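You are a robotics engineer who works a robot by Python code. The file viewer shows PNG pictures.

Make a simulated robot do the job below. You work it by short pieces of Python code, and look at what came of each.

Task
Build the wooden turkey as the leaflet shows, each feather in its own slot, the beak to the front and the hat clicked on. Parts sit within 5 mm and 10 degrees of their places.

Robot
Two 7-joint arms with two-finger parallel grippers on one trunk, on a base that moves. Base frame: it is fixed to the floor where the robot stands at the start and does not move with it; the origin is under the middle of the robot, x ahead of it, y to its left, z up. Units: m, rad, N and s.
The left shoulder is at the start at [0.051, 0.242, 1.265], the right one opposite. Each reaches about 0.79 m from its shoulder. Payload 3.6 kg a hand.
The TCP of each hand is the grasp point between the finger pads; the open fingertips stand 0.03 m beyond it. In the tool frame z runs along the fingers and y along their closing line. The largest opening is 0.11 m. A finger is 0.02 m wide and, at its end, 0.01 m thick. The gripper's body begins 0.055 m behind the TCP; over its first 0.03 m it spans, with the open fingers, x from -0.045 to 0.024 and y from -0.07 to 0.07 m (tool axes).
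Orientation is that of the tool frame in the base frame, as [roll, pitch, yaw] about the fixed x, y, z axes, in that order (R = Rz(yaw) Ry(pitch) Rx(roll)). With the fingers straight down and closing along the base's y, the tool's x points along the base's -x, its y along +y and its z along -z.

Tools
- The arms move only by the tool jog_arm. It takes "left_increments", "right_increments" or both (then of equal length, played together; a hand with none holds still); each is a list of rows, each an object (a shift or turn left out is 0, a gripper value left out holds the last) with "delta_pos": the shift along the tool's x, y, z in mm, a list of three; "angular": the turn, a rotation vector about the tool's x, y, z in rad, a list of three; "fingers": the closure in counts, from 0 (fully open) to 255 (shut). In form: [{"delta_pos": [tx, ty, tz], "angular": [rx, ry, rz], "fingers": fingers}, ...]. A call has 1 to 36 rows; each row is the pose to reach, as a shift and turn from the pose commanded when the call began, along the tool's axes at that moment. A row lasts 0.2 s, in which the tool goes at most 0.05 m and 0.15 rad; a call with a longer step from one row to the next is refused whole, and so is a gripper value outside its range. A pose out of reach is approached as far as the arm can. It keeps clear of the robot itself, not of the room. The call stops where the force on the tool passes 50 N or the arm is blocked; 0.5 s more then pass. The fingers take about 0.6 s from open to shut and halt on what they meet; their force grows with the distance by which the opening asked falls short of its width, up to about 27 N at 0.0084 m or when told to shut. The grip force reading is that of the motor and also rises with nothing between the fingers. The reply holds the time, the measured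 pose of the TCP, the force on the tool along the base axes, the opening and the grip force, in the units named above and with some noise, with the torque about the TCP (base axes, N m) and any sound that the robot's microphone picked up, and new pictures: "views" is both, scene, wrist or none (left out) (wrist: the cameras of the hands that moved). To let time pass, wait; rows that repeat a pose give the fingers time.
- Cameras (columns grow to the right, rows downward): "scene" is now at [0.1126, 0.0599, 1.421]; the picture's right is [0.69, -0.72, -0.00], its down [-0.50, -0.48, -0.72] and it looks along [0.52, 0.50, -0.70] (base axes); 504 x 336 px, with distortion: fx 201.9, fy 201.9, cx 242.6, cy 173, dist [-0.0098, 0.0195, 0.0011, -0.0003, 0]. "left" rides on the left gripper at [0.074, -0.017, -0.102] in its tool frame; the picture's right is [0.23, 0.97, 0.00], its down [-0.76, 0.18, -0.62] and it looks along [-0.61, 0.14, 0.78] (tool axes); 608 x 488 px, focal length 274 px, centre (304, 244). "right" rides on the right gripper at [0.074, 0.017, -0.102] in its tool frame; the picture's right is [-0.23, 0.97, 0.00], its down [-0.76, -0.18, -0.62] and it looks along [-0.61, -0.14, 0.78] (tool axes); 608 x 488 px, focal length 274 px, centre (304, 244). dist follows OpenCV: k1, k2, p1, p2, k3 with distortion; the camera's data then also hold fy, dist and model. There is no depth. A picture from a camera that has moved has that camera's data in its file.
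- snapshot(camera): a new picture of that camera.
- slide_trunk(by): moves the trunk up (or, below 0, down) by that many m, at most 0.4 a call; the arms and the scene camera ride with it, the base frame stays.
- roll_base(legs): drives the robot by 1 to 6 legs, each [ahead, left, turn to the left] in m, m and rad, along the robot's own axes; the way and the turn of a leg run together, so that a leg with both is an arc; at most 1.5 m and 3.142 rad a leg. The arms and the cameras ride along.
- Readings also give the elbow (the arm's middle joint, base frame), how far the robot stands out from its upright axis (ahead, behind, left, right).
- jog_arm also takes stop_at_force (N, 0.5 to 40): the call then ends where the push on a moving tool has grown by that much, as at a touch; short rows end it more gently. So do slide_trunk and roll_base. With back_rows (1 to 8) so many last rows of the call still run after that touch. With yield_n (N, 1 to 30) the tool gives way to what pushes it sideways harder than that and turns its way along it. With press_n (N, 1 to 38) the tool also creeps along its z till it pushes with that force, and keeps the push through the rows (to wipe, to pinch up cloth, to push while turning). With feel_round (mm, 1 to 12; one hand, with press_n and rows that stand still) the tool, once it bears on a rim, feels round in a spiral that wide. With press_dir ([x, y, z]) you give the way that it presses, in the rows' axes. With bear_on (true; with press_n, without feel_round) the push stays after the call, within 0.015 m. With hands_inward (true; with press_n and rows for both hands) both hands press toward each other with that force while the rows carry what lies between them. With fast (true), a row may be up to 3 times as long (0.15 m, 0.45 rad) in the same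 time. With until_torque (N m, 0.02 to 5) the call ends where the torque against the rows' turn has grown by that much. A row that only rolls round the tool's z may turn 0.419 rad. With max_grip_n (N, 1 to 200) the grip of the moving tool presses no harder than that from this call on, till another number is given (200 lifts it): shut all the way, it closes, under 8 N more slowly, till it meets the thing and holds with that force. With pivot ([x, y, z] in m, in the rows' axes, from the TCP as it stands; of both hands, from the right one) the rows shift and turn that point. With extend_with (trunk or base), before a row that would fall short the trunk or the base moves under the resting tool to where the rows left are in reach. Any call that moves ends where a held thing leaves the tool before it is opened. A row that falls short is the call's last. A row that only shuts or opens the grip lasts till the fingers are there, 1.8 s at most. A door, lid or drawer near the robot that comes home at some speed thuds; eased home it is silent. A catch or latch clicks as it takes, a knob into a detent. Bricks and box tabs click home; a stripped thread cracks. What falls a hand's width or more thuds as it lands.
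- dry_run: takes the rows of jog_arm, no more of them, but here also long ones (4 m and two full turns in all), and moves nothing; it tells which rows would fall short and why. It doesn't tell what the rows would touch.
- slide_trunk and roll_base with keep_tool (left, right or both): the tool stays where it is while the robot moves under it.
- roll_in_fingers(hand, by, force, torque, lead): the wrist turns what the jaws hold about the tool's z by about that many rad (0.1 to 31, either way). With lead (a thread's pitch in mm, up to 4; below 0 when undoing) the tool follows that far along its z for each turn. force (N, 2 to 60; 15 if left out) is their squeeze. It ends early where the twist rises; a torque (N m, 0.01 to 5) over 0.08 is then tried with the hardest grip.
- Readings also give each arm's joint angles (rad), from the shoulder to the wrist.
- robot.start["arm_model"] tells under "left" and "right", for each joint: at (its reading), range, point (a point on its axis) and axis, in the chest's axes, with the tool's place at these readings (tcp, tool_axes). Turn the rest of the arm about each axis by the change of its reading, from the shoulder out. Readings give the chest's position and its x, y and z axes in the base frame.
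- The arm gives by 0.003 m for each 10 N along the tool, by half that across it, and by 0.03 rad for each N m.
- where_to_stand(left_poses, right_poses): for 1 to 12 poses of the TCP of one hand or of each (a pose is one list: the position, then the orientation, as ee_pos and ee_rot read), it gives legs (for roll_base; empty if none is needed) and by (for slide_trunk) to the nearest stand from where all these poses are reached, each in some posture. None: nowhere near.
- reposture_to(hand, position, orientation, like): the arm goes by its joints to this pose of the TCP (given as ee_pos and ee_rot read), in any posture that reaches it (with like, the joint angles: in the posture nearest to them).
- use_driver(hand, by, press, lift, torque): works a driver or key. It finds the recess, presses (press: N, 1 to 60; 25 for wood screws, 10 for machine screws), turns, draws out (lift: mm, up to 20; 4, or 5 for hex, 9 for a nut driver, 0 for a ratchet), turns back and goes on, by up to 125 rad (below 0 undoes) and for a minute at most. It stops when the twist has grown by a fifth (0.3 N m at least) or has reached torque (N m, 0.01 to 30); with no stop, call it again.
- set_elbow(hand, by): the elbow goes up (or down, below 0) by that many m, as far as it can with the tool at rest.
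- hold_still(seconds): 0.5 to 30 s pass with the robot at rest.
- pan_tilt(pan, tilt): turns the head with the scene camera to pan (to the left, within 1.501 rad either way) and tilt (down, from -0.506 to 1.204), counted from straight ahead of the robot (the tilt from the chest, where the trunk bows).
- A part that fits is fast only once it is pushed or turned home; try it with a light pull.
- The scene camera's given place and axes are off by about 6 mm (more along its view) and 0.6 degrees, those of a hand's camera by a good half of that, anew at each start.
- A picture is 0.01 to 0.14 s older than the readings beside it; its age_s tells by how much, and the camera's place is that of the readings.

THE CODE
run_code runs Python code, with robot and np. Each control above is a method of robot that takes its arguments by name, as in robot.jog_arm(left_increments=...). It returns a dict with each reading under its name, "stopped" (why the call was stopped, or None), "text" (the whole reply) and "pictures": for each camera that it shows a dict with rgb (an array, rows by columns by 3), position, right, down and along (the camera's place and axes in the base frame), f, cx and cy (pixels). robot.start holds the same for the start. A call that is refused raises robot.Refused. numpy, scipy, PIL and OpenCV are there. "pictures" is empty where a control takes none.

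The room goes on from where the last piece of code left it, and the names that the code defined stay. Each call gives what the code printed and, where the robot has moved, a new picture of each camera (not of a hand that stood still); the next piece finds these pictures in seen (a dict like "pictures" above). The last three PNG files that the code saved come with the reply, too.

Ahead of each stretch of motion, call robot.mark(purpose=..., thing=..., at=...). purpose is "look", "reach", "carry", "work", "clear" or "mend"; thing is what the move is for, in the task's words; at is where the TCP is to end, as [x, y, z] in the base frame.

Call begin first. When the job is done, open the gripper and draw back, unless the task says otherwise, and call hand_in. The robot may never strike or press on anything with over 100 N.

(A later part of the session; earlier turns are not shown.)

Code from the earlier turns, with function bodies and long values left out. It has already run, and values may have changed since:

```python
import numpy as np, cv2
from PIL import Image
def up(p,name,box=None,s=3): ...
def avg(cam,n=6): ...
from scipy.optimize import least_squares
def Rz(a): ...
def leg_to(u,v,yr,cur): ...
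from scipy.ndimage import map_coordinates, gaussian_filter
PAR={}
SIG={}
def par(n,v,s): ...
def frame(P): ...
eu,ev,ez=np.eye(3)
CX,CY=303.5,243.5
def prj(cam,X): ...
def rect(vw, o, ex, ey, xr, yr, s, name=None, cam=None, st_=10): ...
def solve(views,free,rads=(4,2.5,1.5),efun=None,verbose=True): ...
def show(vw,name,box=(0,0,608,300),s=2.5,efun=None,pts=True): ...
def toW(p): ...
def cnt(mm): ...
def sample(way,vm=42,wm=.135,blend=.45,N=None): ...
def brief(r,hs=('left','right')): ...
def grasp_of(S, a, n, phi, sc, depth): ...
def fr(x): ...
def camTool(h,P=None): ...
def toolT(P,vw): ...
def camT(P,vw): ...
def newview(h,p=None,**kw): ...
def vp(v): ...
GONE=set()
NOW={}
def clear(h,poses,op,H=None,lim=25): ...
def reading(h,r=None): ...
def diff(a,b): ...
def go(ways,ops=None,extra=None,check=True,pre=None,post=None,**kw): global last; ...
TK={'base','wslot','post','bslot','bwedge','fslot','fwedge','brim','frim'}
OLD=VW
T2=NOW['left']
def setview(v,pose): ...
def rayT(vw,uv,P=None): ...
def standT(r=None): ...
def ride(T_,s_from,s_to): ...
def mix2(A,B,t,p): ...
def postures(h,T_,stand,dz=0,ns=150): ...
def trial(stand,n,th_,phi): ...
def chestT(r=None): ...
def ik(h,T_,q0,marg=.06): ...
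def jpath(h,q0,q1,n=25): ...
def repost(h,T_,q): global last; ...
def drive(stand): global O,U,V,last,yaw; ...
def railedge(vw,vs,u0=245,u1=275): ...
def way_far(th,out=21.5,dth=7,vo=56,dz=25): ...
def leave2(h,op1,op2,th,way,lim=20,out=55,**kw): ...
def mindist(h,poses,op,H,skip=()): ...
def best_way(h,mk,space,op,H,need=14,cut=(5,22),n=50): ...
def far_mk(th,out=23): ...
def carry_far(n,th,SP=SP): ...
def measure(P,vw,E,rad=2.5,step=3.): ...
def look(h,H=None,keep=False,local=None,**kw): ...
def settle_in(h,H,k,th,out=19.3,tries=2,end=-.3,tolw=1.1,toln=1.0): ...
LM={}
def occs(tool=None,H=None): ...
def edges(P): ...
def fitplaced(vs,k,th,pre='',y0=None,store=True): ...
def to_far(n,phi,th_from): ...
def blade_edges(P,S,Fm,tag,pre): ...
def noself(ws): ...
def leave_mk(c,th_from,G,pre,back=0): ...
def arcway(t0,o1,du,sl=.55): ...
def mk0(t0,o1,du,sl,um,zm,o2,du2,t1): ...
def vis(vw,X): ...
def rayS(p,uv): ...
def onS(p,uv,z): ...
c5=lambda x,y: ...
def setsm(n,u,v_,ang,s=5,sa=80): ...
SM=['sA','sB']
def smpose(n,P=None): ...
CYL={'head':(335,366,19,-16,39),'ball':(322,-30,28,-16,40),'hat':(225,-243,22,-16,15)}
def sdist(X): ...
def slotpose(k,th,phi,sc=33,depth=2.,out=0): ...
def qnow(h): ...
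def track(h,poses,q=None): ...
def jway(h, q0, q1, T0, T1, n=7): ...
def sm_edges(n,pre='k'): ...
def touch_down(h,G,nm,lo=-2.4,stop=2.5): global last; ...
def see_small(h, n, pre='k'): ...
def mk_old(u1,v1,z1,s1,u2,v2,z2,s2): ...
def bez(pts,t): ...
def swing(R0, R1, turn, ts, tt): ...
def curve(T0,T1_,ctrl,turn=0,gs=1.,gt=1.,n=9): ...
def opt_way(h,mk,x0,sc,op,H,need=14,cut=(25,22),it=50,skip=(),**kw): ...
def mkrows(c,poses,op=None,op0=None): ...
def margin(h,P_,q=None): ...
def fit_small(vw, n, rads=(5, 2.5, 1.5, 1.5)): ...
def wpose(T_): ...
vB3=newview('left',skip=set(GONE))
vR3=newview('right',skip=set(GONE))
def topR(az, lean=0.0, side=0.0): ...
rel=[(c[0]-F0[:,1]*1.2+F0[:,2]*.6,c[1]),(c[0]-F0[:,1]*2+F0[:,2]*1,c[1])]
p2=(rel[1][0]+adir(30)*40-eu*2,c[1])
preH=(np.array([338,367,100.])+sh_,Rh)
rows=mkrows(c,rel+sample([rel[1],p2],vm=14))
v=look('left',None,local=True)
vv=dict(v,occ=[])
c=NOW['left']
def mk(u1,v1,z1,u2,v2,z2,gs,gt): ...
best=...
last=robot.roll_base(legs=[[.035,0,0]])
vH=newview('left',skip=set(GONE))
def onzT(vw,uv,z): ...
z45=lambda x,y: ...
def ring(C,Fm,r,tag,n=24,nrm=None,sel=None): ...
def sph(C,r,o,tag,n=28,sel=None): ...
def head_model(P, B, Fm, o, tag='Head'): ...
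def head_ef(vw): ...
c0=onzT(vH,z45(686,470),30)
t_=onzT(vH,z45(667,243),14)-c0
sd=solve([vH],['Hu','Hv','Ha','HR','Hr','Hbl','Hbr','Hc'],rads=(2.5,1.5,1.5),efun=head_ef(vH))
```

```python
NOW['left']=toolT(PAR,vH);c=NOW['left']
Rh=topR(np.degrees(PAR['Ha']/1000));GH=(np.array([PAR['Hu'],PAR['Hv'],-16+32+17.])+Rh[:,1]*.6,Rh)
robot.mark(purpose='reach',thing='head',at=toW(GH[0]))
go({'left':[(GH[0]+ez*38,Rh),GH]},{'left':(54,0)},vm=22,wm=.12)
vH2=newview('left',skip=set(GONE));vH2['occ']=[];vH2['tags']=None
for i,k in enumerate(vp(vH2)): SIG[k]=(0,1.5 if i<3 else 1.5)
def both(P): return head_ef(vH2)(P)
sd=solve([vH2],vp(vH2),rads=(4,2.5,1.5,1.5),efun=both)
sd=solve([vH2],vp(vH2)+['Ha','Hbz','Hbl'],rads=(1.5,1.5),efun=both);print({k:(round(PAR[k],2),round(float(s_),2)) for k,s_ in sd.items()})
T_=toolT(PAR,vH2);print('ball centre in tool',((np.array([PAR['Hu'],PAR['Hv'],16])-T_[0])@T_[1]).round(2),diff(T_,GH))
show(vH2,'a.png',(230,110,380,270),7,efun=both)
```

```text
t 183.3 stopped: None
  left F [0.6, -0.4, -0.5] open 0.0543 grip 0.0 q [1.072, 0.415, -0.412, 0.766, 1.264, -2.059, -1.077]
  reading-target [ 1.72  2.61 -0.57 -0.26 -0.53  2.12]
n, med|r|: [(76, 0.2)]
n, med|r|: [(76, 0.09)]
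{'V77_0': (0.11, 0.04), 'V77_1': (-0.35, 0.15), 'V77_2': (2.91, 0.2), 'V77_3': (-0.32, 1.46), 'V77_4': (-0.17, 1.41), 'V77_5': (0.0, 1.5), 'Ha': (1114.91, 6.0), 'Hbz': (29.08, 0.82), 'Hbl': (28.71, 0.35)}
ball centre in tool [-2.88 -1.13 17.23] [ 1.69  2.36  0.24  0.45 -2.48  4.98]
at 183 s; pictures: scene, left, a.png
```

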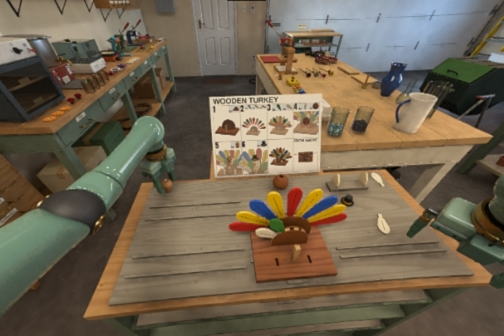

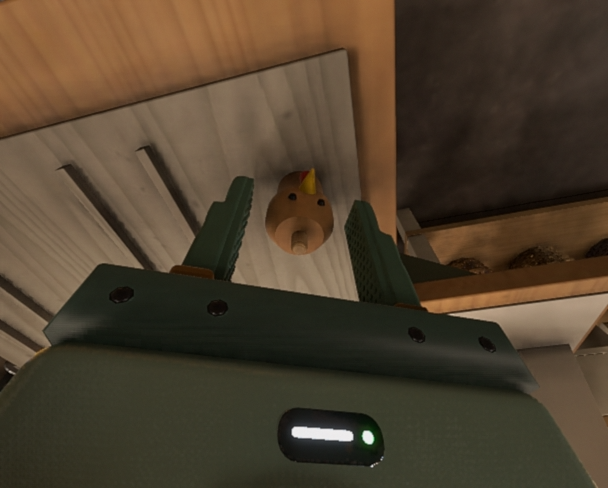

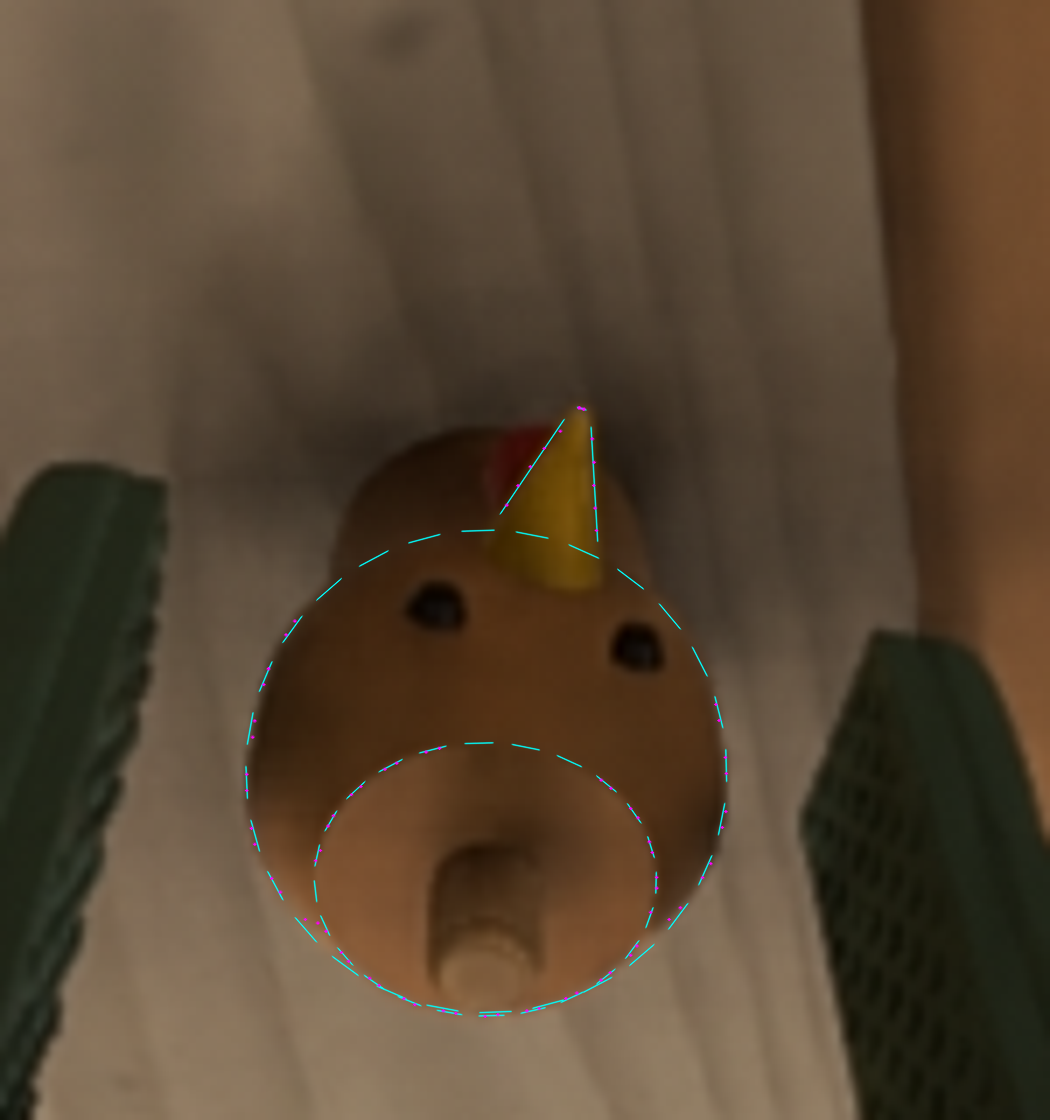

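```python
NOW['left']=T_;c=T_;Gc=(c[0]+c[1]@np.array([-2.6,-.5,0]),c[1])
rows=mkrows(c,[Gc,Gc,Gc]);rows[2]['fingers']=255
last=robot.jog_arm(left_increments=rows);brief(last,['left']);NOW['left']=Gc
# the head in the hand: foot point and axes in the tool frame
HB0=Gc[1].T@(np.array([PAR['Hu'],PAR['Hv'],-16])-Gc[0]);HF0=Gc[1].T@Rz(np.degrees(PAR['Ha']/1000))
for j,s_ in enumerate((1.5,1.5,1.,4,4,15)): par('k%d'%j,0,s_)
KP=['k%d'%j for j in range(6)]
def headinhand(P):
    d=np.array([P[k] for k in KP]);F2=HF0@cv2.Rodrigues(d[3:]/1000)[0];return HB0+HF0[:,2]*32+HF0@d[:3]-F2[:,2]*32,F2
def held_head(vw):
    def ef(P):
        tp,tr=toolT(P,vw);B,Fm=headinhand(P);return head_model(P,tp+tr@B,tr@Fm,camT(P,vw)[0],'Held')
    return ef
def fithead(vw,rads=(3,1.5,1.5)):
    v2=dict(vw,tags=None,skip=(),occ=[]);sd=solve([v2],KP,rads=rads,efun=held_head(vw));print('head in hand',np.round([PAR[k] for k in KP],2),'+-',np.round([sd[k] for k in KP],2));return v2
vH3=newview('left',skip=set(GONE));setview(vH3,Gc);v2=fithead(vH3);show(v2,'a.png',(230,110,380,270),7,efun=held_head(vH3));print(headinhand(PAR))
```

```text
t 184.7 stopped: None
  left F [-0.2, -0.2, -0.8] open 0.0346 grip 27.5 q [1.066, 0.41, -0.412, 0.777, 1.265, -2.066, -1.063]
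n, med|r|: [(60, 0.16)]
head in hand [ 0.7  -0.35  0.04 -2.71 -1.38 -0.34] +- [0.15 0.07 0.2  3.39 3.41 3.63]
(array([ 0.4118, -0.2564, 49.1871]), array([[ 1.    ,  0.0075,  0.0001],
       [ 0.0075, -1.    , -0.0007],
       [ 0.0001,  0.0007, -1.    ]]))
at 185 s; pictures: scene, left, a.png
```

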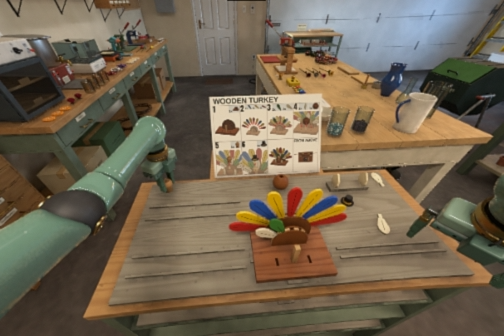

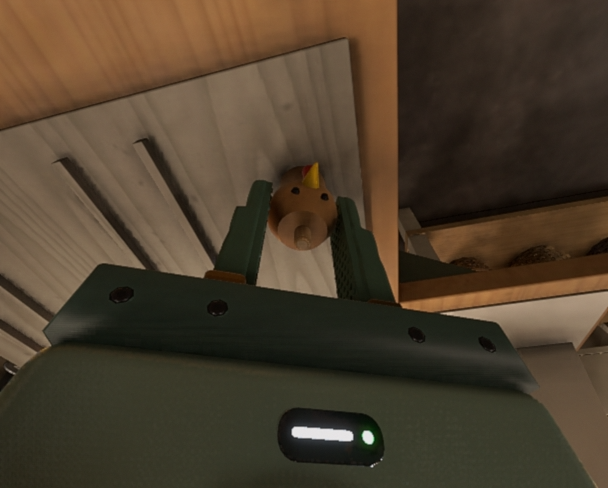

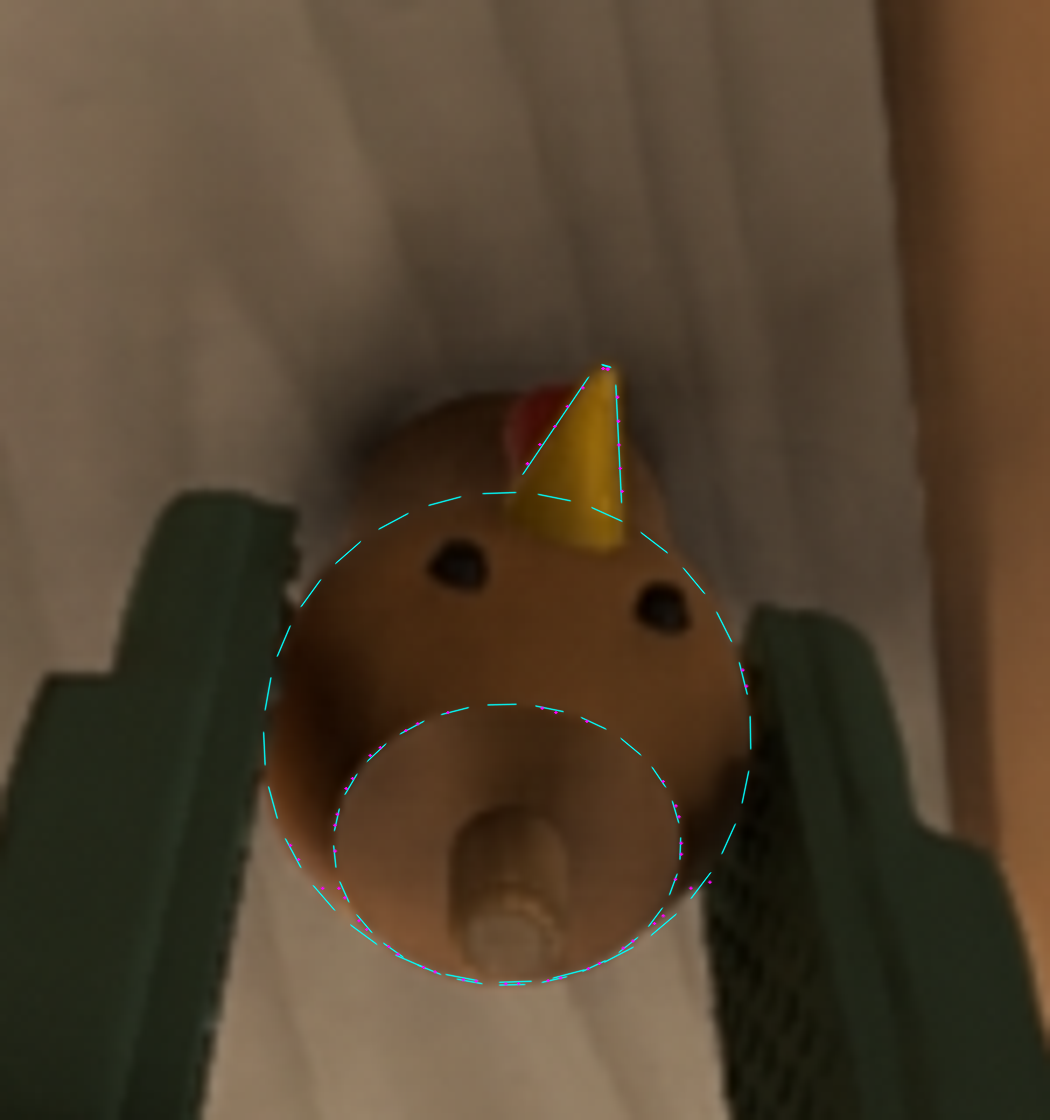

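```python
vR4=newview('right',p=avg('right',8),skip=set(GONE))
print([(i,w['h'],round(w['open'],4)) for i,w in enumerate(OLD)],vR4['open'],CX,CY)
L_=[w for w in OLD if w['h']=='left' and w['open']>.1][0]
a=L_['p']['rgb'][140:460,::-1];b=vR4['p']['rgb'][140:460]
Image.fromarray(np.vstack([a,b])).resize((1520,1600),Image.BICUBIC).save('a.png')
```

```text
[(0, 'left', 0.11), (1, 'right', 0.11), (2, 'left', 0.11), (3, 'right', 0.11), (4, 'left', 0.0465), (5, 'left', 0.0464), (6, 'left', 0.0332), (7, 'left', 0.0332), (8, 'left', 0.0332)] 0.1102 303.5 243.5
at 185 s; pictures: a.png
```

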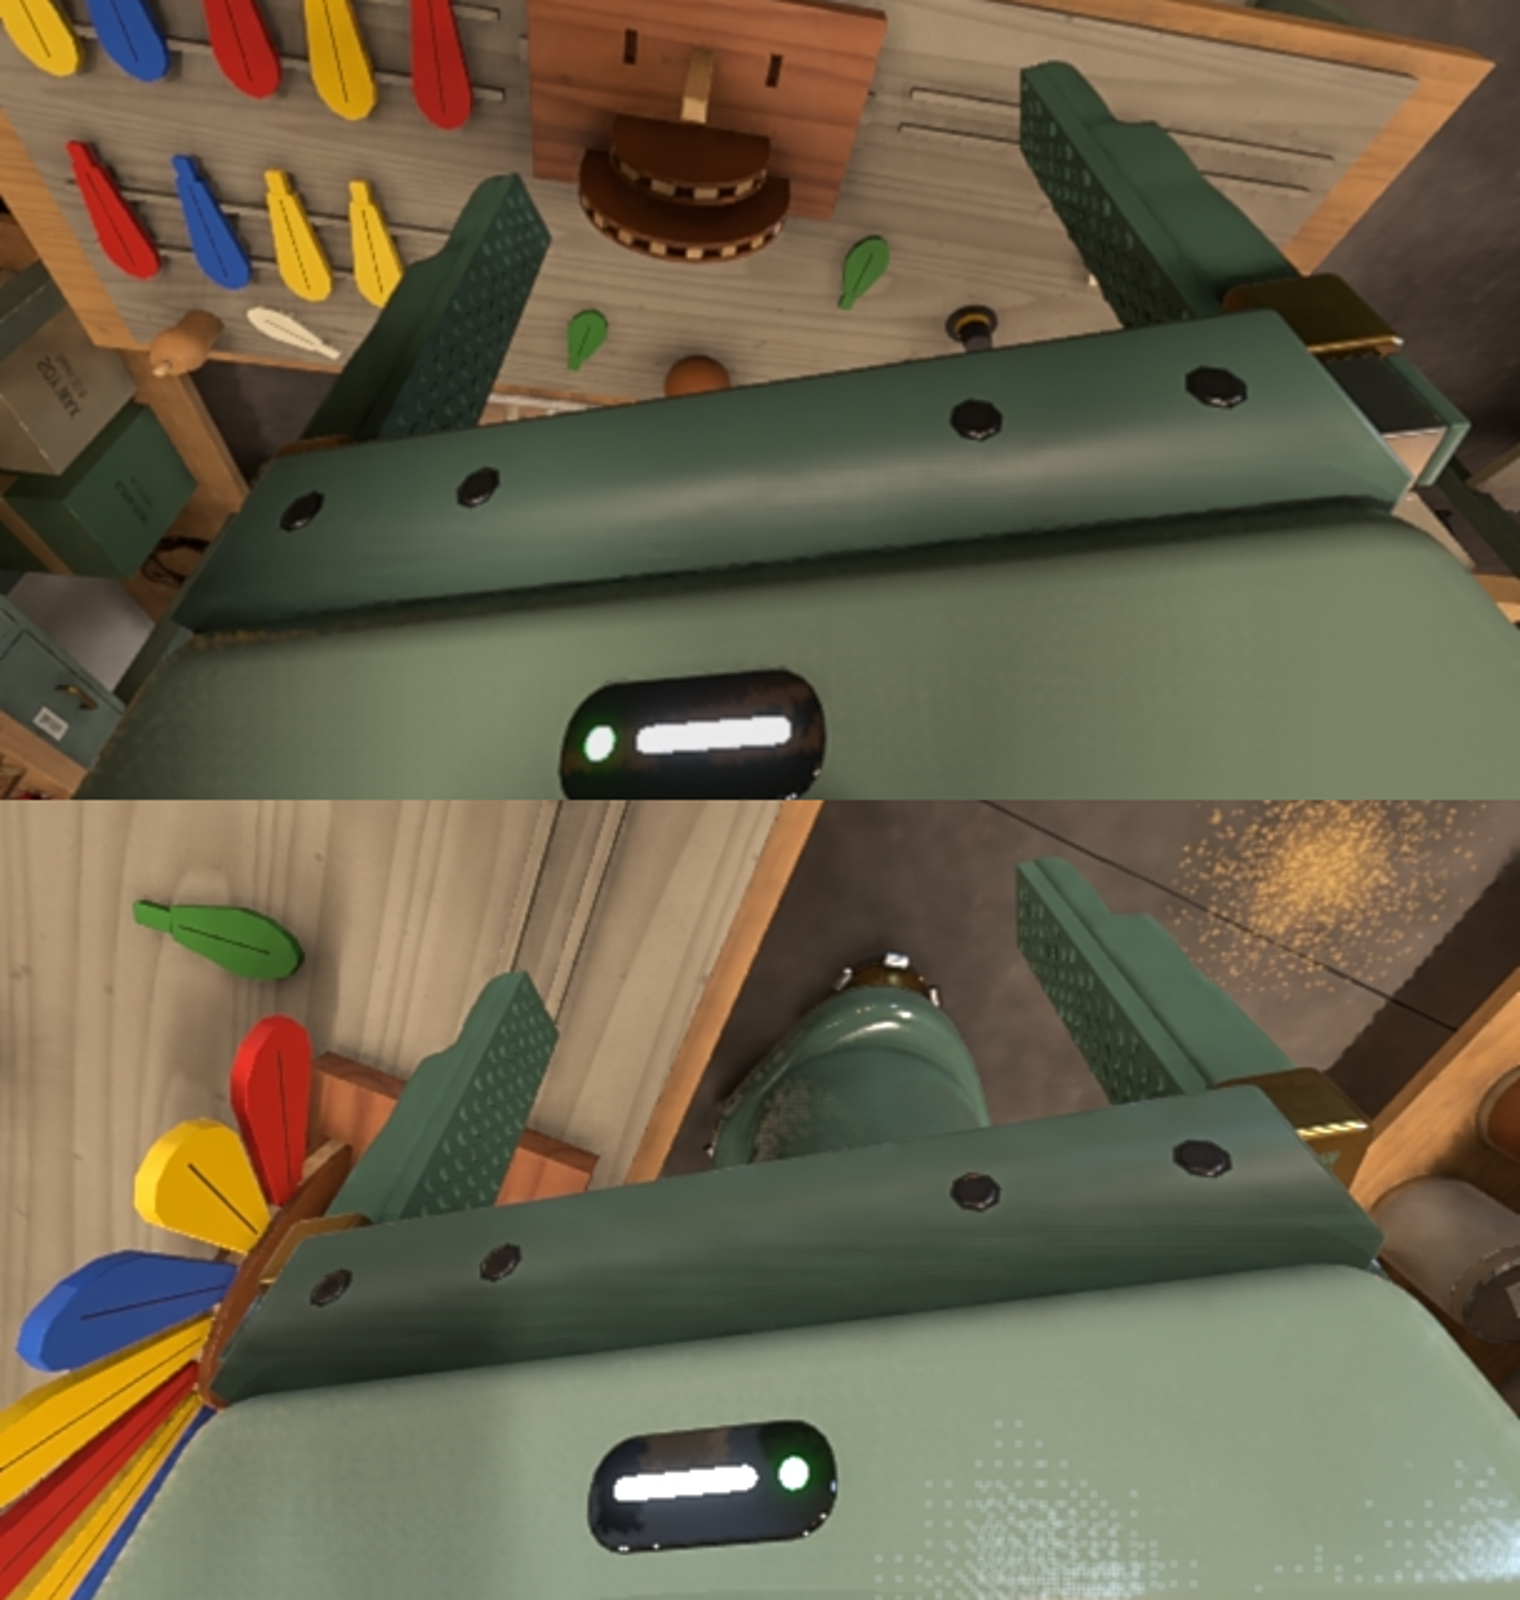

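```python
A_=np.ascontiguousarray(L_['p']['rgb'][:,::-1]);B_=vR4['p']['rgb']
def blob(im,x,y,r=14):
    sub=im[y-r:y+r+1,x-r:x+r+1].astype(float);g_=sub[...,1]-sub[...,0];g_=gaussian_filter(g_,.6);ring_=np.r_[g_[0],g_[-1],g_[:,0],g_[:,-1]];bg=np.median(ring_)
    w_=np.clip((bg*.75-g_)/(bg*.5),0,1);yy,xx=np.mgrid[-r:r+1,-r:r+1];w_*=(xx**2+yy**2*1.3<r*r);return np.array([x+(w_*xx).sum()/w_.sum(),y+(w_*yy).sum()/w_.sum()]).round(2),w_.sum().round(0)
sa=[blob(A_,x,y,15) for x,y in((120,344),(191,334),(390,307),(486,294))];sb=[blob(B_,x,y,15) for x,y in((132,334),(200,325),(390,296),(481,283))];print(sa,sb)
def zoom(im,x0,y0,w=44,s=10):
    z=np.ascontiguousarray(np.array(Image.fromarray(im).crop((x0,y0,x0+w,y0+w)).resize((w*s,w*s),Image.BICUBIC)));z=np.clip(z*1.6,0,255).astype(np.uint8)
    for x in range((x0//5+1)*5,x0+w,5):
        for y in range((y0//5+1)*5,y0+w,5): cv2.circle(z,(int((x-x0+.5)*s),int((y-y0+.5)*s)),1,(255,255,0),-1)
        if x%10==0: cv2.putText(z,str(x),(int((x-x0+.5)*s)-14,12),0,.45,(0,255,255),1)
    for y in range((y0//10+1)*10,y0+w,10): cv2.putText(z,str(y),(0,int((y-y0+.5)*s)+4),0,.45,(0,255,255),1)
    return z
Image.fromarray(np.vstack([np.hstack([zoom(im,186,200,48,14),zoom(im,398,156,48,14)]) for im in(A_,B_)])).save('a.png')
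for h in('left','right'):
    cp,cr,f=camTool(h)
    for sg in(1,-1):
        for x in(1,-1):
            q=prj((cp,cr,f),np.array([x*PAR['gw']/2,sg*(55+PAR['gy']),PAR['gz']]));print(h,sg,x,(np.array([607-q[0],q[1]]) if h=='left' else q).round(1))
```

```text
[(array([120.1 , 344.31]), np.float64(171.0)), (array([190.71, 334.83]), np.float64(193.0)), (array([390.25, 309.13]), np.float64(324.0)), (array([485.94, 294.91]), np.float64(320.0))] [(array([131.55, 335.59]), np.float64(184.0)), (array([198.79, 325.08]), np.float64(206.0)), (array([389.51, 296.21]), np.float64(250.0)), (array([481.  , 284.89]), np.float64(329.0))]
left 1 1 [205.  209.2]
left 1 -1 [219.1 235.7]
left -1 1 [407.4 166.9]
left -1 -1 [407.3 199.6]
right 1 1 [408.4 163.2]
right 1 -1 [408.2 195.5]
right -1 1 [210.  205.6]
right -1 -1 [223.5 231.9]
at 185 s; pictures: a.png
```

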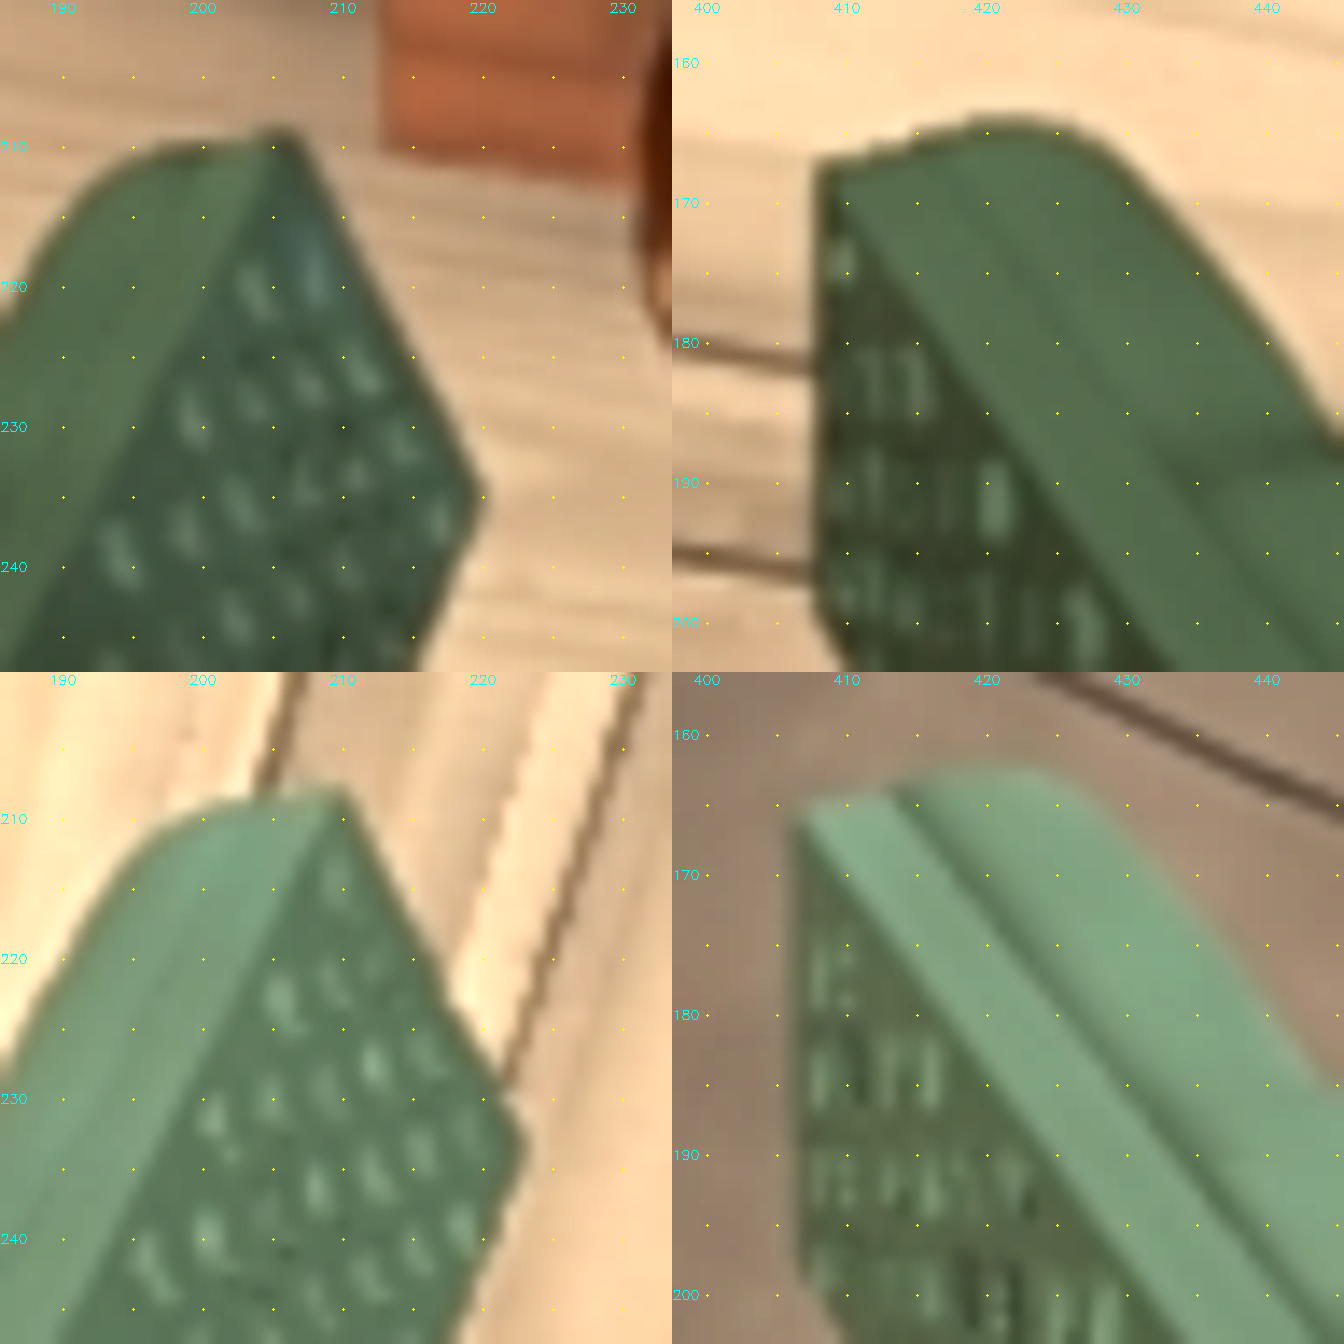

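```python
fa=np.array([(206.4,208.4),(220.4,234.6),(407.5,167.0),(407.4,198.9),(119.9,344.0),(190.7,334.4),(389.9,307.2),(485.9,293.9)]);fb=np.array([(210.2,207.4),(223.6,233.0),(406.0,165.0),(406.2,198.0),(131.9,334.4),(199.8,324.7),(389.5,296.3),(480.7,282.7)])
fl=fa.copy();fl[:,0]=607-fl[:,0]
names=['rtx','rty','rtz','rrx','rry','rrz']
def rs_(x,dl=False):
    P=dict(PAR);P.update(zip(names,x[:6]));gw,gz,gy,sx,sz,y1,y2,y0=x[6:14]
    if dl: P.update(zip(['ltx','lty','ltz','lrx','lry','lrz'],x[14:20]))
    X=np.array([[gw/2,-55-gy,gz],[-gw/2,-55-gy,gz],[gw/2,55+gy,gz],[-gw/2,55+gy,gz],[sx,-y2,sz],[sx,-y1,sz],[sx,y1,sz],[sx,y2,sz]])
    rl=prj(camTool('left',P),X*[1,-1,1]+[0,y0,0])-fl;rr=prj(camTool('right',P),X)-fb
    r=[rl.ravel()/.3,rr.ravel()/.3,x[:3]/4,x[3:6]/8,[(gw-20)/.5,(gz-30)/.6,gy/.7,(sx-24)/3,y0/1.]]
    if dl: r.append((x[14:20]-[PAR[k] for k in('ltx','lty','ltz','lrx','lry','lrz')])/np.array([.7,.7,.7,1.5,1.5,1.5]))
    return np.concatenate(r)
x0=np.r_[[PAR[k] for k in names],19.4,29.2,.5,24,-60,25,50,0]
for dl in(False,True):
    s_=least_squares(lambda x:rs_(x,dl),np.r_[x0,[PAR[k] for k in('ltx','lty','ltz','lrx','lry','lrz')]] if dl else x0);print(s_.x.round(2),'\n +-',np.sqrt(np.diag(np.linalg.inv(s_.jac.T@s_.jac))).round(2),'\n',(s_.fun[:32]*.3).round(1))
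    if not dl: xr=s_.x
```

```text
[  3.56  -0.86  -5.93   0.77   1.73   1.6   19.32  29.78   0.47  23.08 -64.06  24.91  45.49  -0.45] 
 +- [0.13 0.19 0.1  0.98 1.4  1.26 0.13 0.16 0.08 0.28 0.21 0.13 0.23 0.08] 
 [-0.1  0.  -0.1  0.3  0.2 -0.5  0.2  0.2 -0.1  0.2  0.   0.1  0.1 -0.2 -0.1 -0.1 -0.1 -0.1 -0.   0.4  0.2  0.4  0.  -0.7 -0.1  0.1  0.  -0.3  0.2
 -0.  -0.1  0.1]
[  3.56  -0.81  -5.71   0.95   1.65   1.76  19.32  29.97   0.46  23.   -63.79  24.95  45.55  -0.3    2.77  -0.33  -1.76  -5.31  -1.93   1.73] 
 +- [0.44 0.26 0.62 1.17 1.94 1.38 0.16 0.54 0.28 0.42 0.56 0.23 0.4  0.59 0.41 0.58 0.59 0.94 1.41 1.02] 
 [-0.1 -0.1 -0.1  0.2  0.1 -0.4  0.2  0.3 -0.1  0.1  0.  -0.   0.1 -0.1 -0.1  0.1 -0.1 -0.1 -0.   0.4  0.2  0.4  0.  -0.7 -0.1  0.1  0.  -0.3  0.1
  0.  -0.1  0.1]
at 185 s; pictures: none, as the robot has not moved
```

```python
for k,x in zip(names,xr[:6]): par(k,x,.3)
for w in(vR3,vR4):
    for k in vp(w): PAR[k]=0.
im1=rect(vR4,[0,0,-11],-ev,eu,(90,350),(70,290),4,st_=20);im2=rect(vB3,[0,0,-11],-ev,eu,(-20,360),(130,390),3,st_=20)
Image.fromarray(im1).save('a.png');Image.fromarray(im2).save('b.png')
p=avg('scene',8);up(p,'c.png',(310,160,410,245),12)
```

```text
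at 185 s; pictures: a.png, b.png, c.png
```

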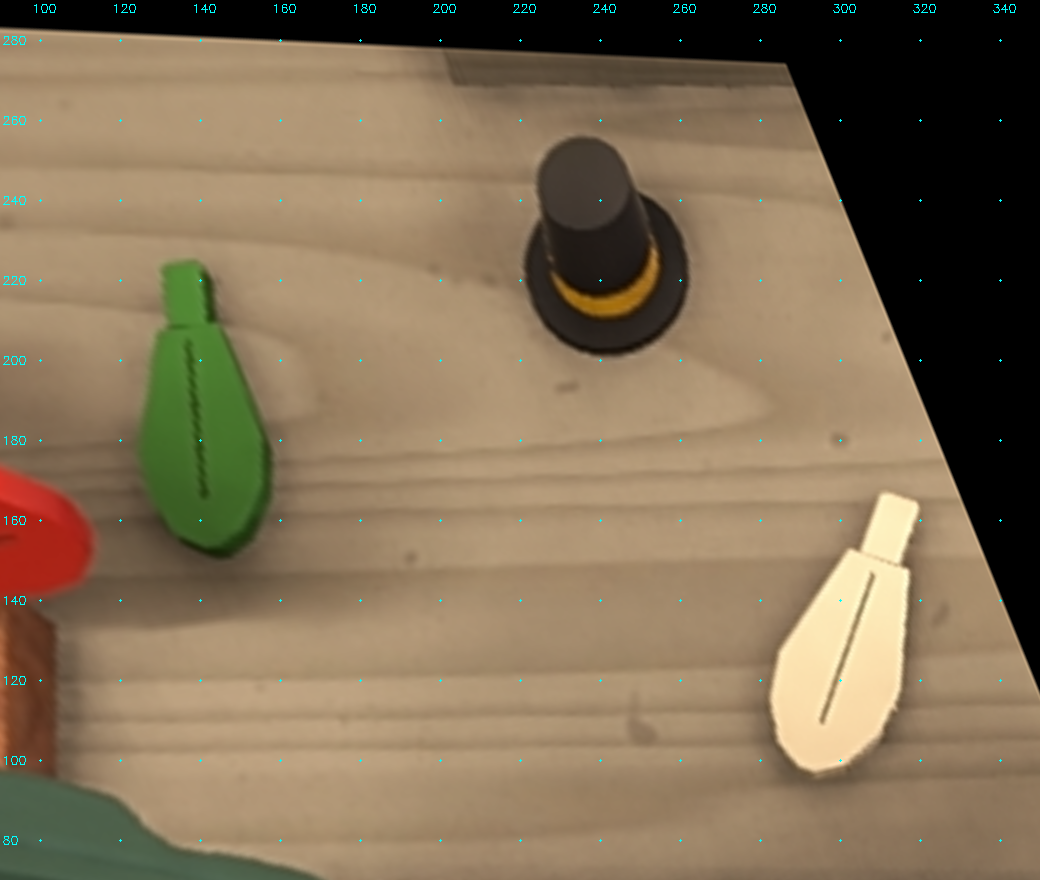

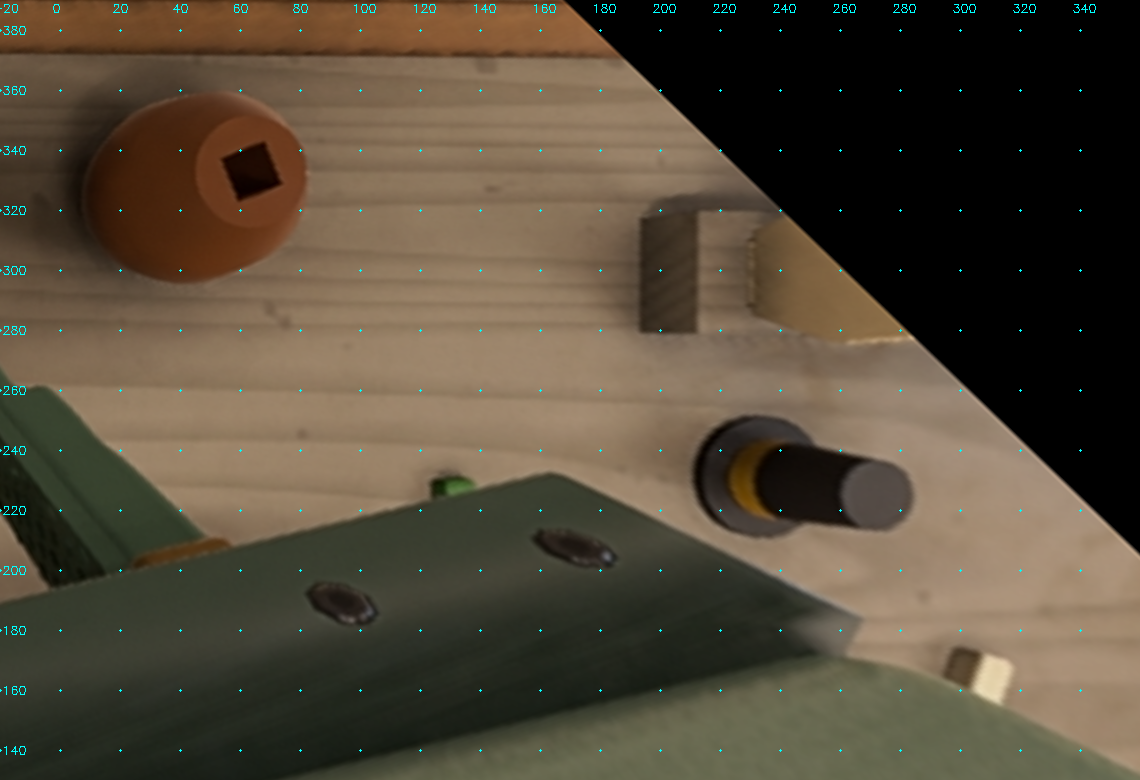

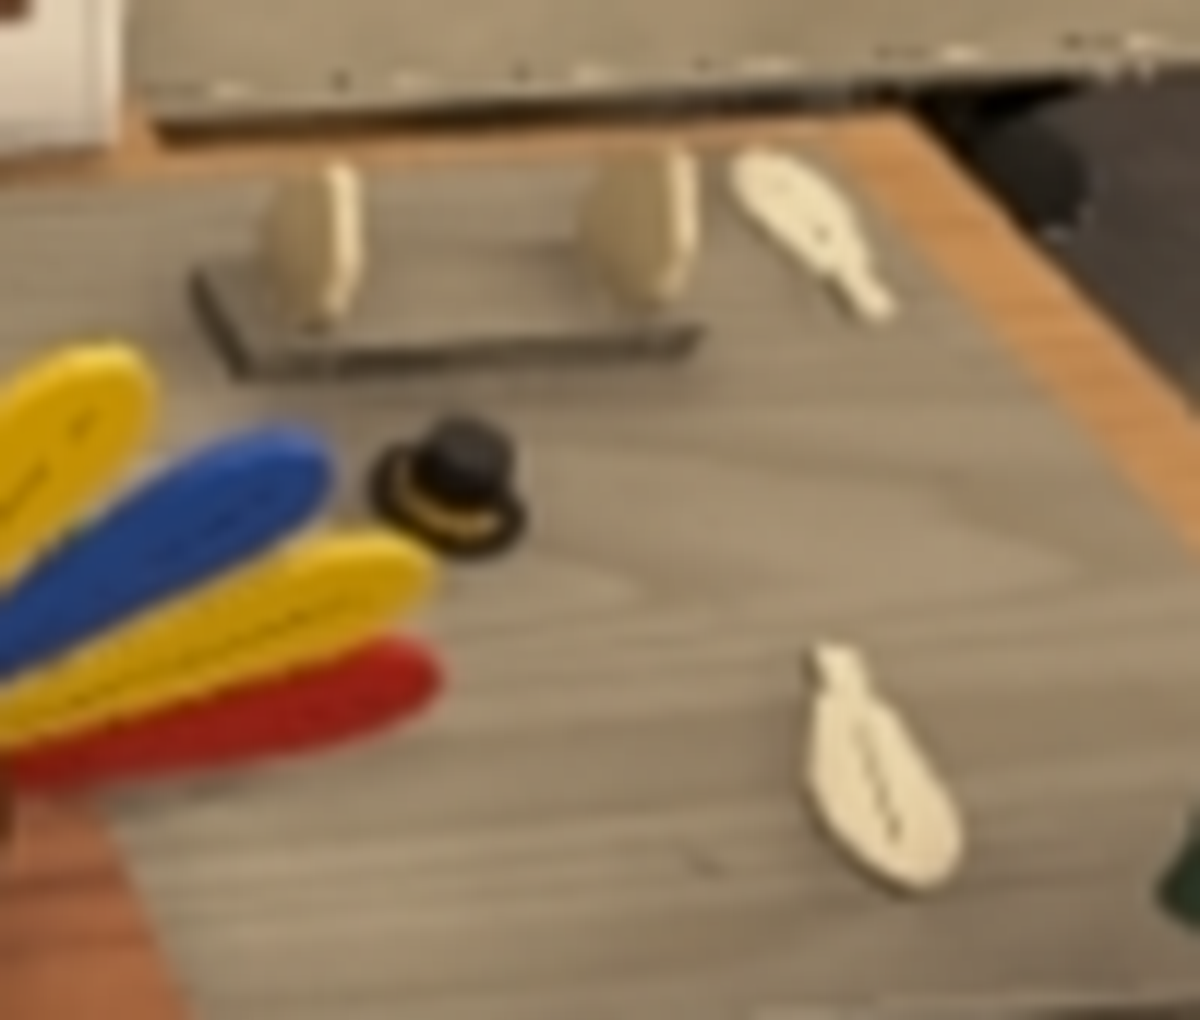

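```python
c12=lambda x,y:(310+x/12-.5,160+y/12-.5)
for n,(x,y),z in(('D quill',(835,648),-11),('D tip',(930,885),-11),('E quill',(882,312),-11),('E tip',(745,156),-11),('holder FL bottom',(238,378),-16),('holder FR bottom',(690,355),-16),('w1 foot',(322,325),0),('w2 foot',(660,305),0),('hat brim',(448,497),-13)): print(n,onS(p,c12(x,y),z).round(1))
for uv in((530,255),(560,240),(600,195),(560,330),(570,400),(608,110)): print(uv,onzT(vR4,uv,-909).round(0),onzT(vR4,uv,-700).round(0))
up(vR4['p'],'a.png',(400,60,608,440),3)
print(last['stands out'],[k for k in robot.start.keys()])
```

```text
D quill [ 161.2 -320.3  -11. ]
D tip [  91.  -300.6  -11. ]
E quill [ 281.6 -410.6  -11. ]
E tip [ 355.  -410.2  -11. ]
holder FL bottom [ 275.7 -204.9  -16. ]
holder FR bottom [ 273.4 -346.5  -16. ]
w1 foot [ 280.4 -228.2    0. ]
w2 foot [ 280. -334.    0.]
hat brim [ 222.6 -243.7  -13. ]
(530, 255) [-1126.  -174.  -909.] [-930. -198. -700.]
(560, 240) [-1190.  -285.  -909.] [-983. -289. -700.]
(600, 195) [-1187.  -505.  -909.] [-980. -470. -700.]
(560, 330) [-1551.   102.  -909.] [-1280.    30.  -700.]
(570, 400) [-1970.   475.  -909.] [-1625.   337.  -700.]
(608, 110) [-969. -754. -909.] [-801. -675. -700.]
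[0.656, 0.322, 0.481, 0.588] ['stopped', 'text', 'time', 'left_ee_pos', 'left_ee_rot', 'left_contact_force', 'left_torque', 'left_opening', 'left_grip_force', 'left_joint angles', 'left_elbow', 'right_ee_pos', 'right_ee_rot', 'right_contact_force', 'right_torque', 'right_opening', 'right_grip_force', 'right_joint angles', 'right_elbow', 'trunk travel left (down, up)', 'robot x, y, heading', 'stands out', 'chest position', 'chest axes', 'head pan, tilt', 'pictures', 'arm_model']
at 185 s; pictures: a.png
```

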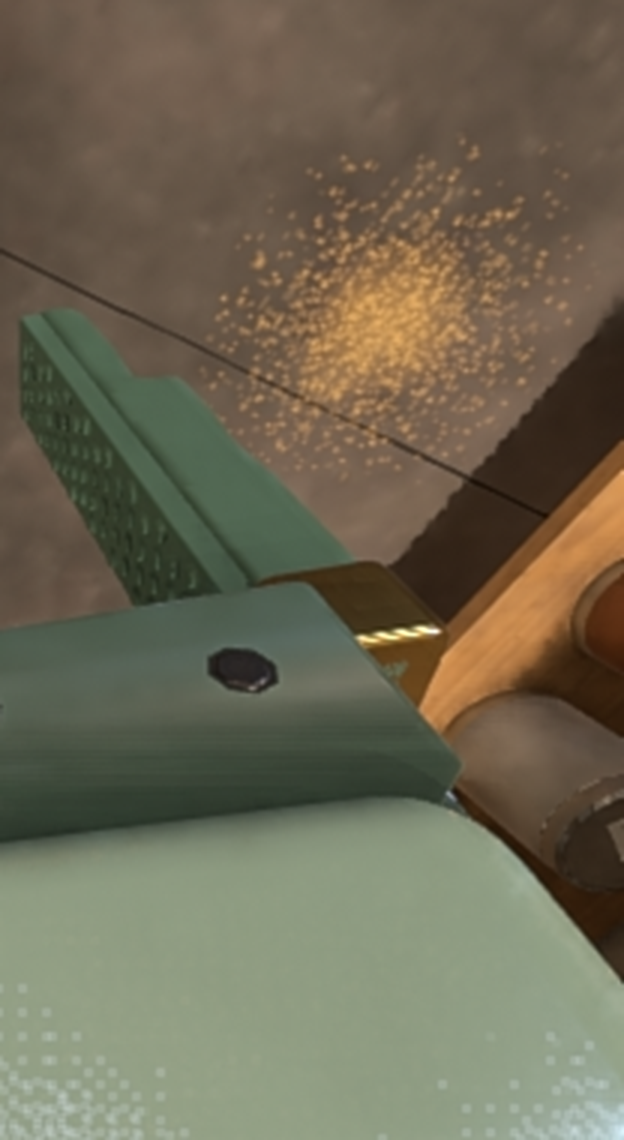

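```python
SM+=['sC','sD','sE'];setsm('C',208,-137,np.arctan2(-.1,-.995),2,30);setsm('D',150,-310,np.arctan2(.297,-.955),2,30);setsm('E',303,-406,0.)
for n in('sC','sD'):
    vR4['tags']=None;vR4['occ']=[];solve([vR4],[n+'u',n+'v',n+'a'],rads=(3,1.5,1.5),efun=sm_edges(n));print(n,[round(PAR[n+j],1) for j in 'uva'])
for k in('head','headball','peg'): CYL.pop(k,None)
CYL['hat']=(226,-240,21,-16,15)
GD=grasp_of(*smpose('sD'),21.5,32.5,2.5);GC=grasp_of(*smpose('sC'),0,42,2.5);GE=grasp_of(*smpose('sE'),0,47,2.5)
tests={'D':GD,'C':GC,'E':GE}
for o in(50,0): tests['-60/%d'%o]=slotpose('f',-60,21.5,32.5,2.8,o);tests['-30/%d'%o]=slotpose('f',-30,0,42,2.8,o);tests['0/%d'%o]=slotpose('f',0,0,47,2.8,o)
for n,T_ in tests.items(): print(n,end=' ');clear('right',[T_],46 if len(n)==1 else 32)
sN=standT()
for st in((-340,-150,22),(-345,-220,22),(-360,-220,30),(-345,-260,20),(-360,-280,30)):
    out=[]
    for n,T_ in tests.items():
        t=robot.where_to_stand(right_poses=[wpose(ride(T_,st,sN))]);okk=t.get('legs')==[] and t.get('by')==0
        q,m,el=postures('right',T_,st,ns=50);i=np.where(q[:,5]<0)[0] if len(q) else []
        out.append('%s:%s%s'%(n,'ok' if okk else 'NO',' %.2f'%m[i].max() if len(i) else ' -'))
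    print(st,' | '.join(out))
```

```text
n, med|r|: [(45, 0.19)]
sC [208.5, -136.9, -3030.0]
n, med|r|: [(65, 0.12)]
sD [150.0, -309.7, 2806.0]
D clear: finger-mat 0.0@0, finger-sD 7.3@0 / 1
C clear: finger-mat 0.0@0, body-b-54 3.6@0, body-b-36 3.6@0, body-b-72 7.2@0, wrist-b-54 7.3@0, finger-sC 7.3@0, wrist-b-36 18.6@0, finger-base 24.7@0 / 1
E clear: body-bench2 -1.0@0, finger-mat 0.0@0, finger-sE 7.3@0, body-holder 14.0@0, finger-holder 23.5@0 / 1
-60/50 clear: finger-b-72 22.8@0, finger-b-54 22.8@0 / 1
-30/50 clear: finger-b-36 22.8@0, finger-b-18 22.8@0, finger-b-54 24.7@0 / 1
0/50 clear: finger-b-18 22.8@0, finger-b+18 22.8@0, finger-b+0 22.8@0 / 1
-60/0 clear: body-base 3.6@0, body-mat 13.6@0, finger-arcf 16.0@0, finger-b-72 22.8@0, finger-b-54 22.8@0, finger-b-36 22.8@0, finger-arcb 23.5@0 / 1
-30/0 clear: cam-mat 7.8@0, finger-arcb 19.7@0, finger-b-54 22.8@0, finger-b-36 22.8@0, finger-b-18 22.8@0, finger-b+0 23.0@0, finger-arcf 23.8@0 / 1
0/0 clear: finger-f+30 -1.3@0, cam-mat 8.0@0, finger-arcb 21.8@0, finger-b-18 22.8@0, finger-b+18 22.8@0, finger-b+0 23.1@0 / 1
(-340, -150, 22) D:ok 0.27 | C:ok 0.92 | E:NO 0.86 | -60/50:ok 0.26 | -30/50:ok 0.52 | 0/50:ok 0.42 | -60/0:ok 0.43 | -30/0:ok 0.21 | 0/0:ok 0.44
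(-345, -220, 22) D:ok 0.38 | C:NO 0.81 | E:NO 0.83 | -60/50:ok 0.33 | -30/50:NO 0.37 | 0/50:NO 0.25 | -60/0:ok 0.28 | -30/0:NO 0.32 | 0/0:NO 0.24
(-360, -220, 30) D:ok 0.31 | C:ok 1.02 | E:NO 0.94 | -60/50:ok 0.37 | -30/50:ok 0.42 | 0/50:ok 0.35 | -60/0:ok 0.36 | -30/0:ok 0.40 | 0/0:NO 0.37
(-345, -260, 20) D:ok 0.49 | C:NO 0.60 | E:NO 0.72 | -60/50:ok 0.43 | -30/50:NO 0.27 | 0/50:NO - | -60/0:ok 0.39 | -30/0:NO 0.14 | 0/0:NO -
(-360, -280, 30) D:ok 0.42 | C:NO 0.83 | E:NO 0.92 | -60/50:ok 0.35 | -30/50:ok 0.26 | 0/50:NO 0.20 | -60/0:ok 0.43 | -30/0:NO 0.26 | 0/0:NO 0.20
at 185 s; pictures: scene
```

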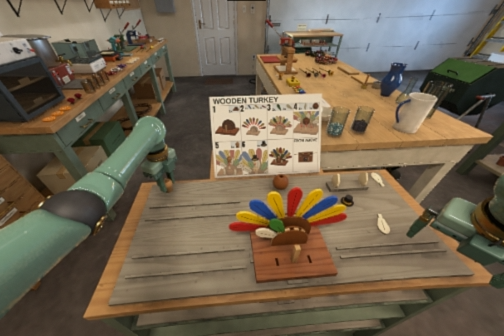

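```python
S3=(-350,-165,25)
o,F=frame(PAR);O=o/1000;yaw=PAR['yaw']/1000;U,V=F[:,0],F[:,1]
x,y,hd=last['robot x, y, heading'];lg=leg_to(*S3,(x,y,hd-.003));print(lg)
th=lg[2];s_=standT();sts=[(*(np.array(s_[:2])+Rz(s_[2])[:2,:2]@(np.array([[np.sin(th*t),np.cos(th*t)-1],[1-np.cos(th*t),np.sin(th*t)]])/th@lg[:2])*1000),s_[2]+np.degrees(th*t)) for t in np.linspace(0,1,9)]
cL=NOW['left'];upL=(cL[0]+ez*95,cL[1])
for st in sts: print(np.round(st),ride(upL,s_,st)[0].round(0),ride(NOW['right'],s_,st)[0].round(0))
clear('right',[ride(NOW['right'],s_,st) for st in sts],110,lim=80);clear('left',[ride(upL,s_,st) for st in sts],36,lim=80)
print(robot.dry_run(left_increments=mkrows(cL,sample([cL,upL])))['text'])
```

```text
[-0.036413719772562664, -0.3458607053620651, 0.729068059399755]
[-339.  175.  -17.] [340. 371. 128.] [ -35. -260.  150.]
[-354.  134.  -12.] [304. 391. 128.] [ -11. -271.  150.]
[-365.   92.   -6.] [267. 408. 128.] [  13. -281.  150.]
[-372.   49.   -1.] [228. 421. 128.] [  38. -287.  150.]
[-376.    6.    4.] [189. 431. 128.] [  64. -292.  150.]
[-375.  -37.    9.] [148. 437. 128.] [  89. -294.  150.]
[-371.  -81.   15.] [107. 440. 128.] [ 115. -294.  150.]
[-362. -123.   20.] [ 66. 439. 128.] [ 141. -292.  150.]
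[-350. -165.   25.] [ 26. 433. 128.] [ 167. -287.  150.]
clear:  / 9
clear:  / 9
every row is in reach
at 185 s; pictures: scene
```

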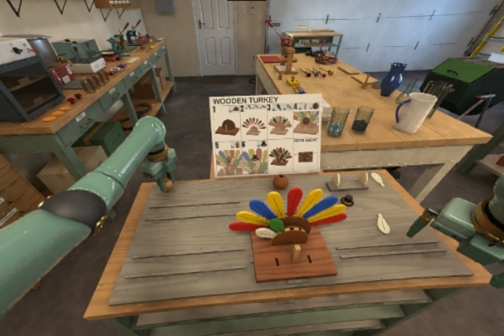

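```python
robot.mark(purpose='carry',thing='head',at=toW(upL[0]))
go({'left':[upL]})
robot.mark(purpose='reach',thing='small cream feather',at=toW(GD[0]))
drive(S3)
vR5=newview('right',skip=set(GONE));vL5=newview('left',skip=set(GONE));v2=fithead(vL5)
print(NOW['right'][0].round(1),NOW['right'][1].round(2))
p=avg('scene',6);up(p,'a.png',(200,120,504,300),4.5)
```

```text
t 185.9 stopped: None
  left F [0.7, -0.4, 0.3] open 0.0346 grip 27.0 q [1.155, 0.424, -0.339, 0.93, 1.513, -2.496, -0.757]
  reading-target [-0.34 -2.66 -1.51 -0.71  1.95 -2.86]
[-0.036413719772562664, -0.3458607053620651, 0.729068059399755]
max u -338.7441796600514
t 188.7 stopped: None
  left F [-0.5, 0.1, -0.7] open 0.0346 grip 27.0 q [1.155, 0.424, -0.339, 0.927, 1.51, -2.491, -0.763]
  right F [-0.2, 0.4, 0.3] open 0.1102 grip 0.1 q [1.504, 1.196, -1.47, 2.171, 1.869, -1.932, -0.887]
(np.float64(-350.41686823914716), np.float64(-166.6117357690133), np.float64(25.56905827876867)) [0.655, 0.322, 0.48, 0.588]
n, med|r|: [(57, 0.28)]
head in hand [ 0.41 -0.3  -0.25  0.58  2.7   6.31] +- [0.15 0.07 0.2  3.55 3.55 4.23]
[ 170.1 -280.8  149.7] [[ 0.95 -0.21  0.25]
 [-0.2  -0.98 -0.05]
 [ 0.26  0.   -0.97]]
at 189 s; pictures: scene, right, left, a.png
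```

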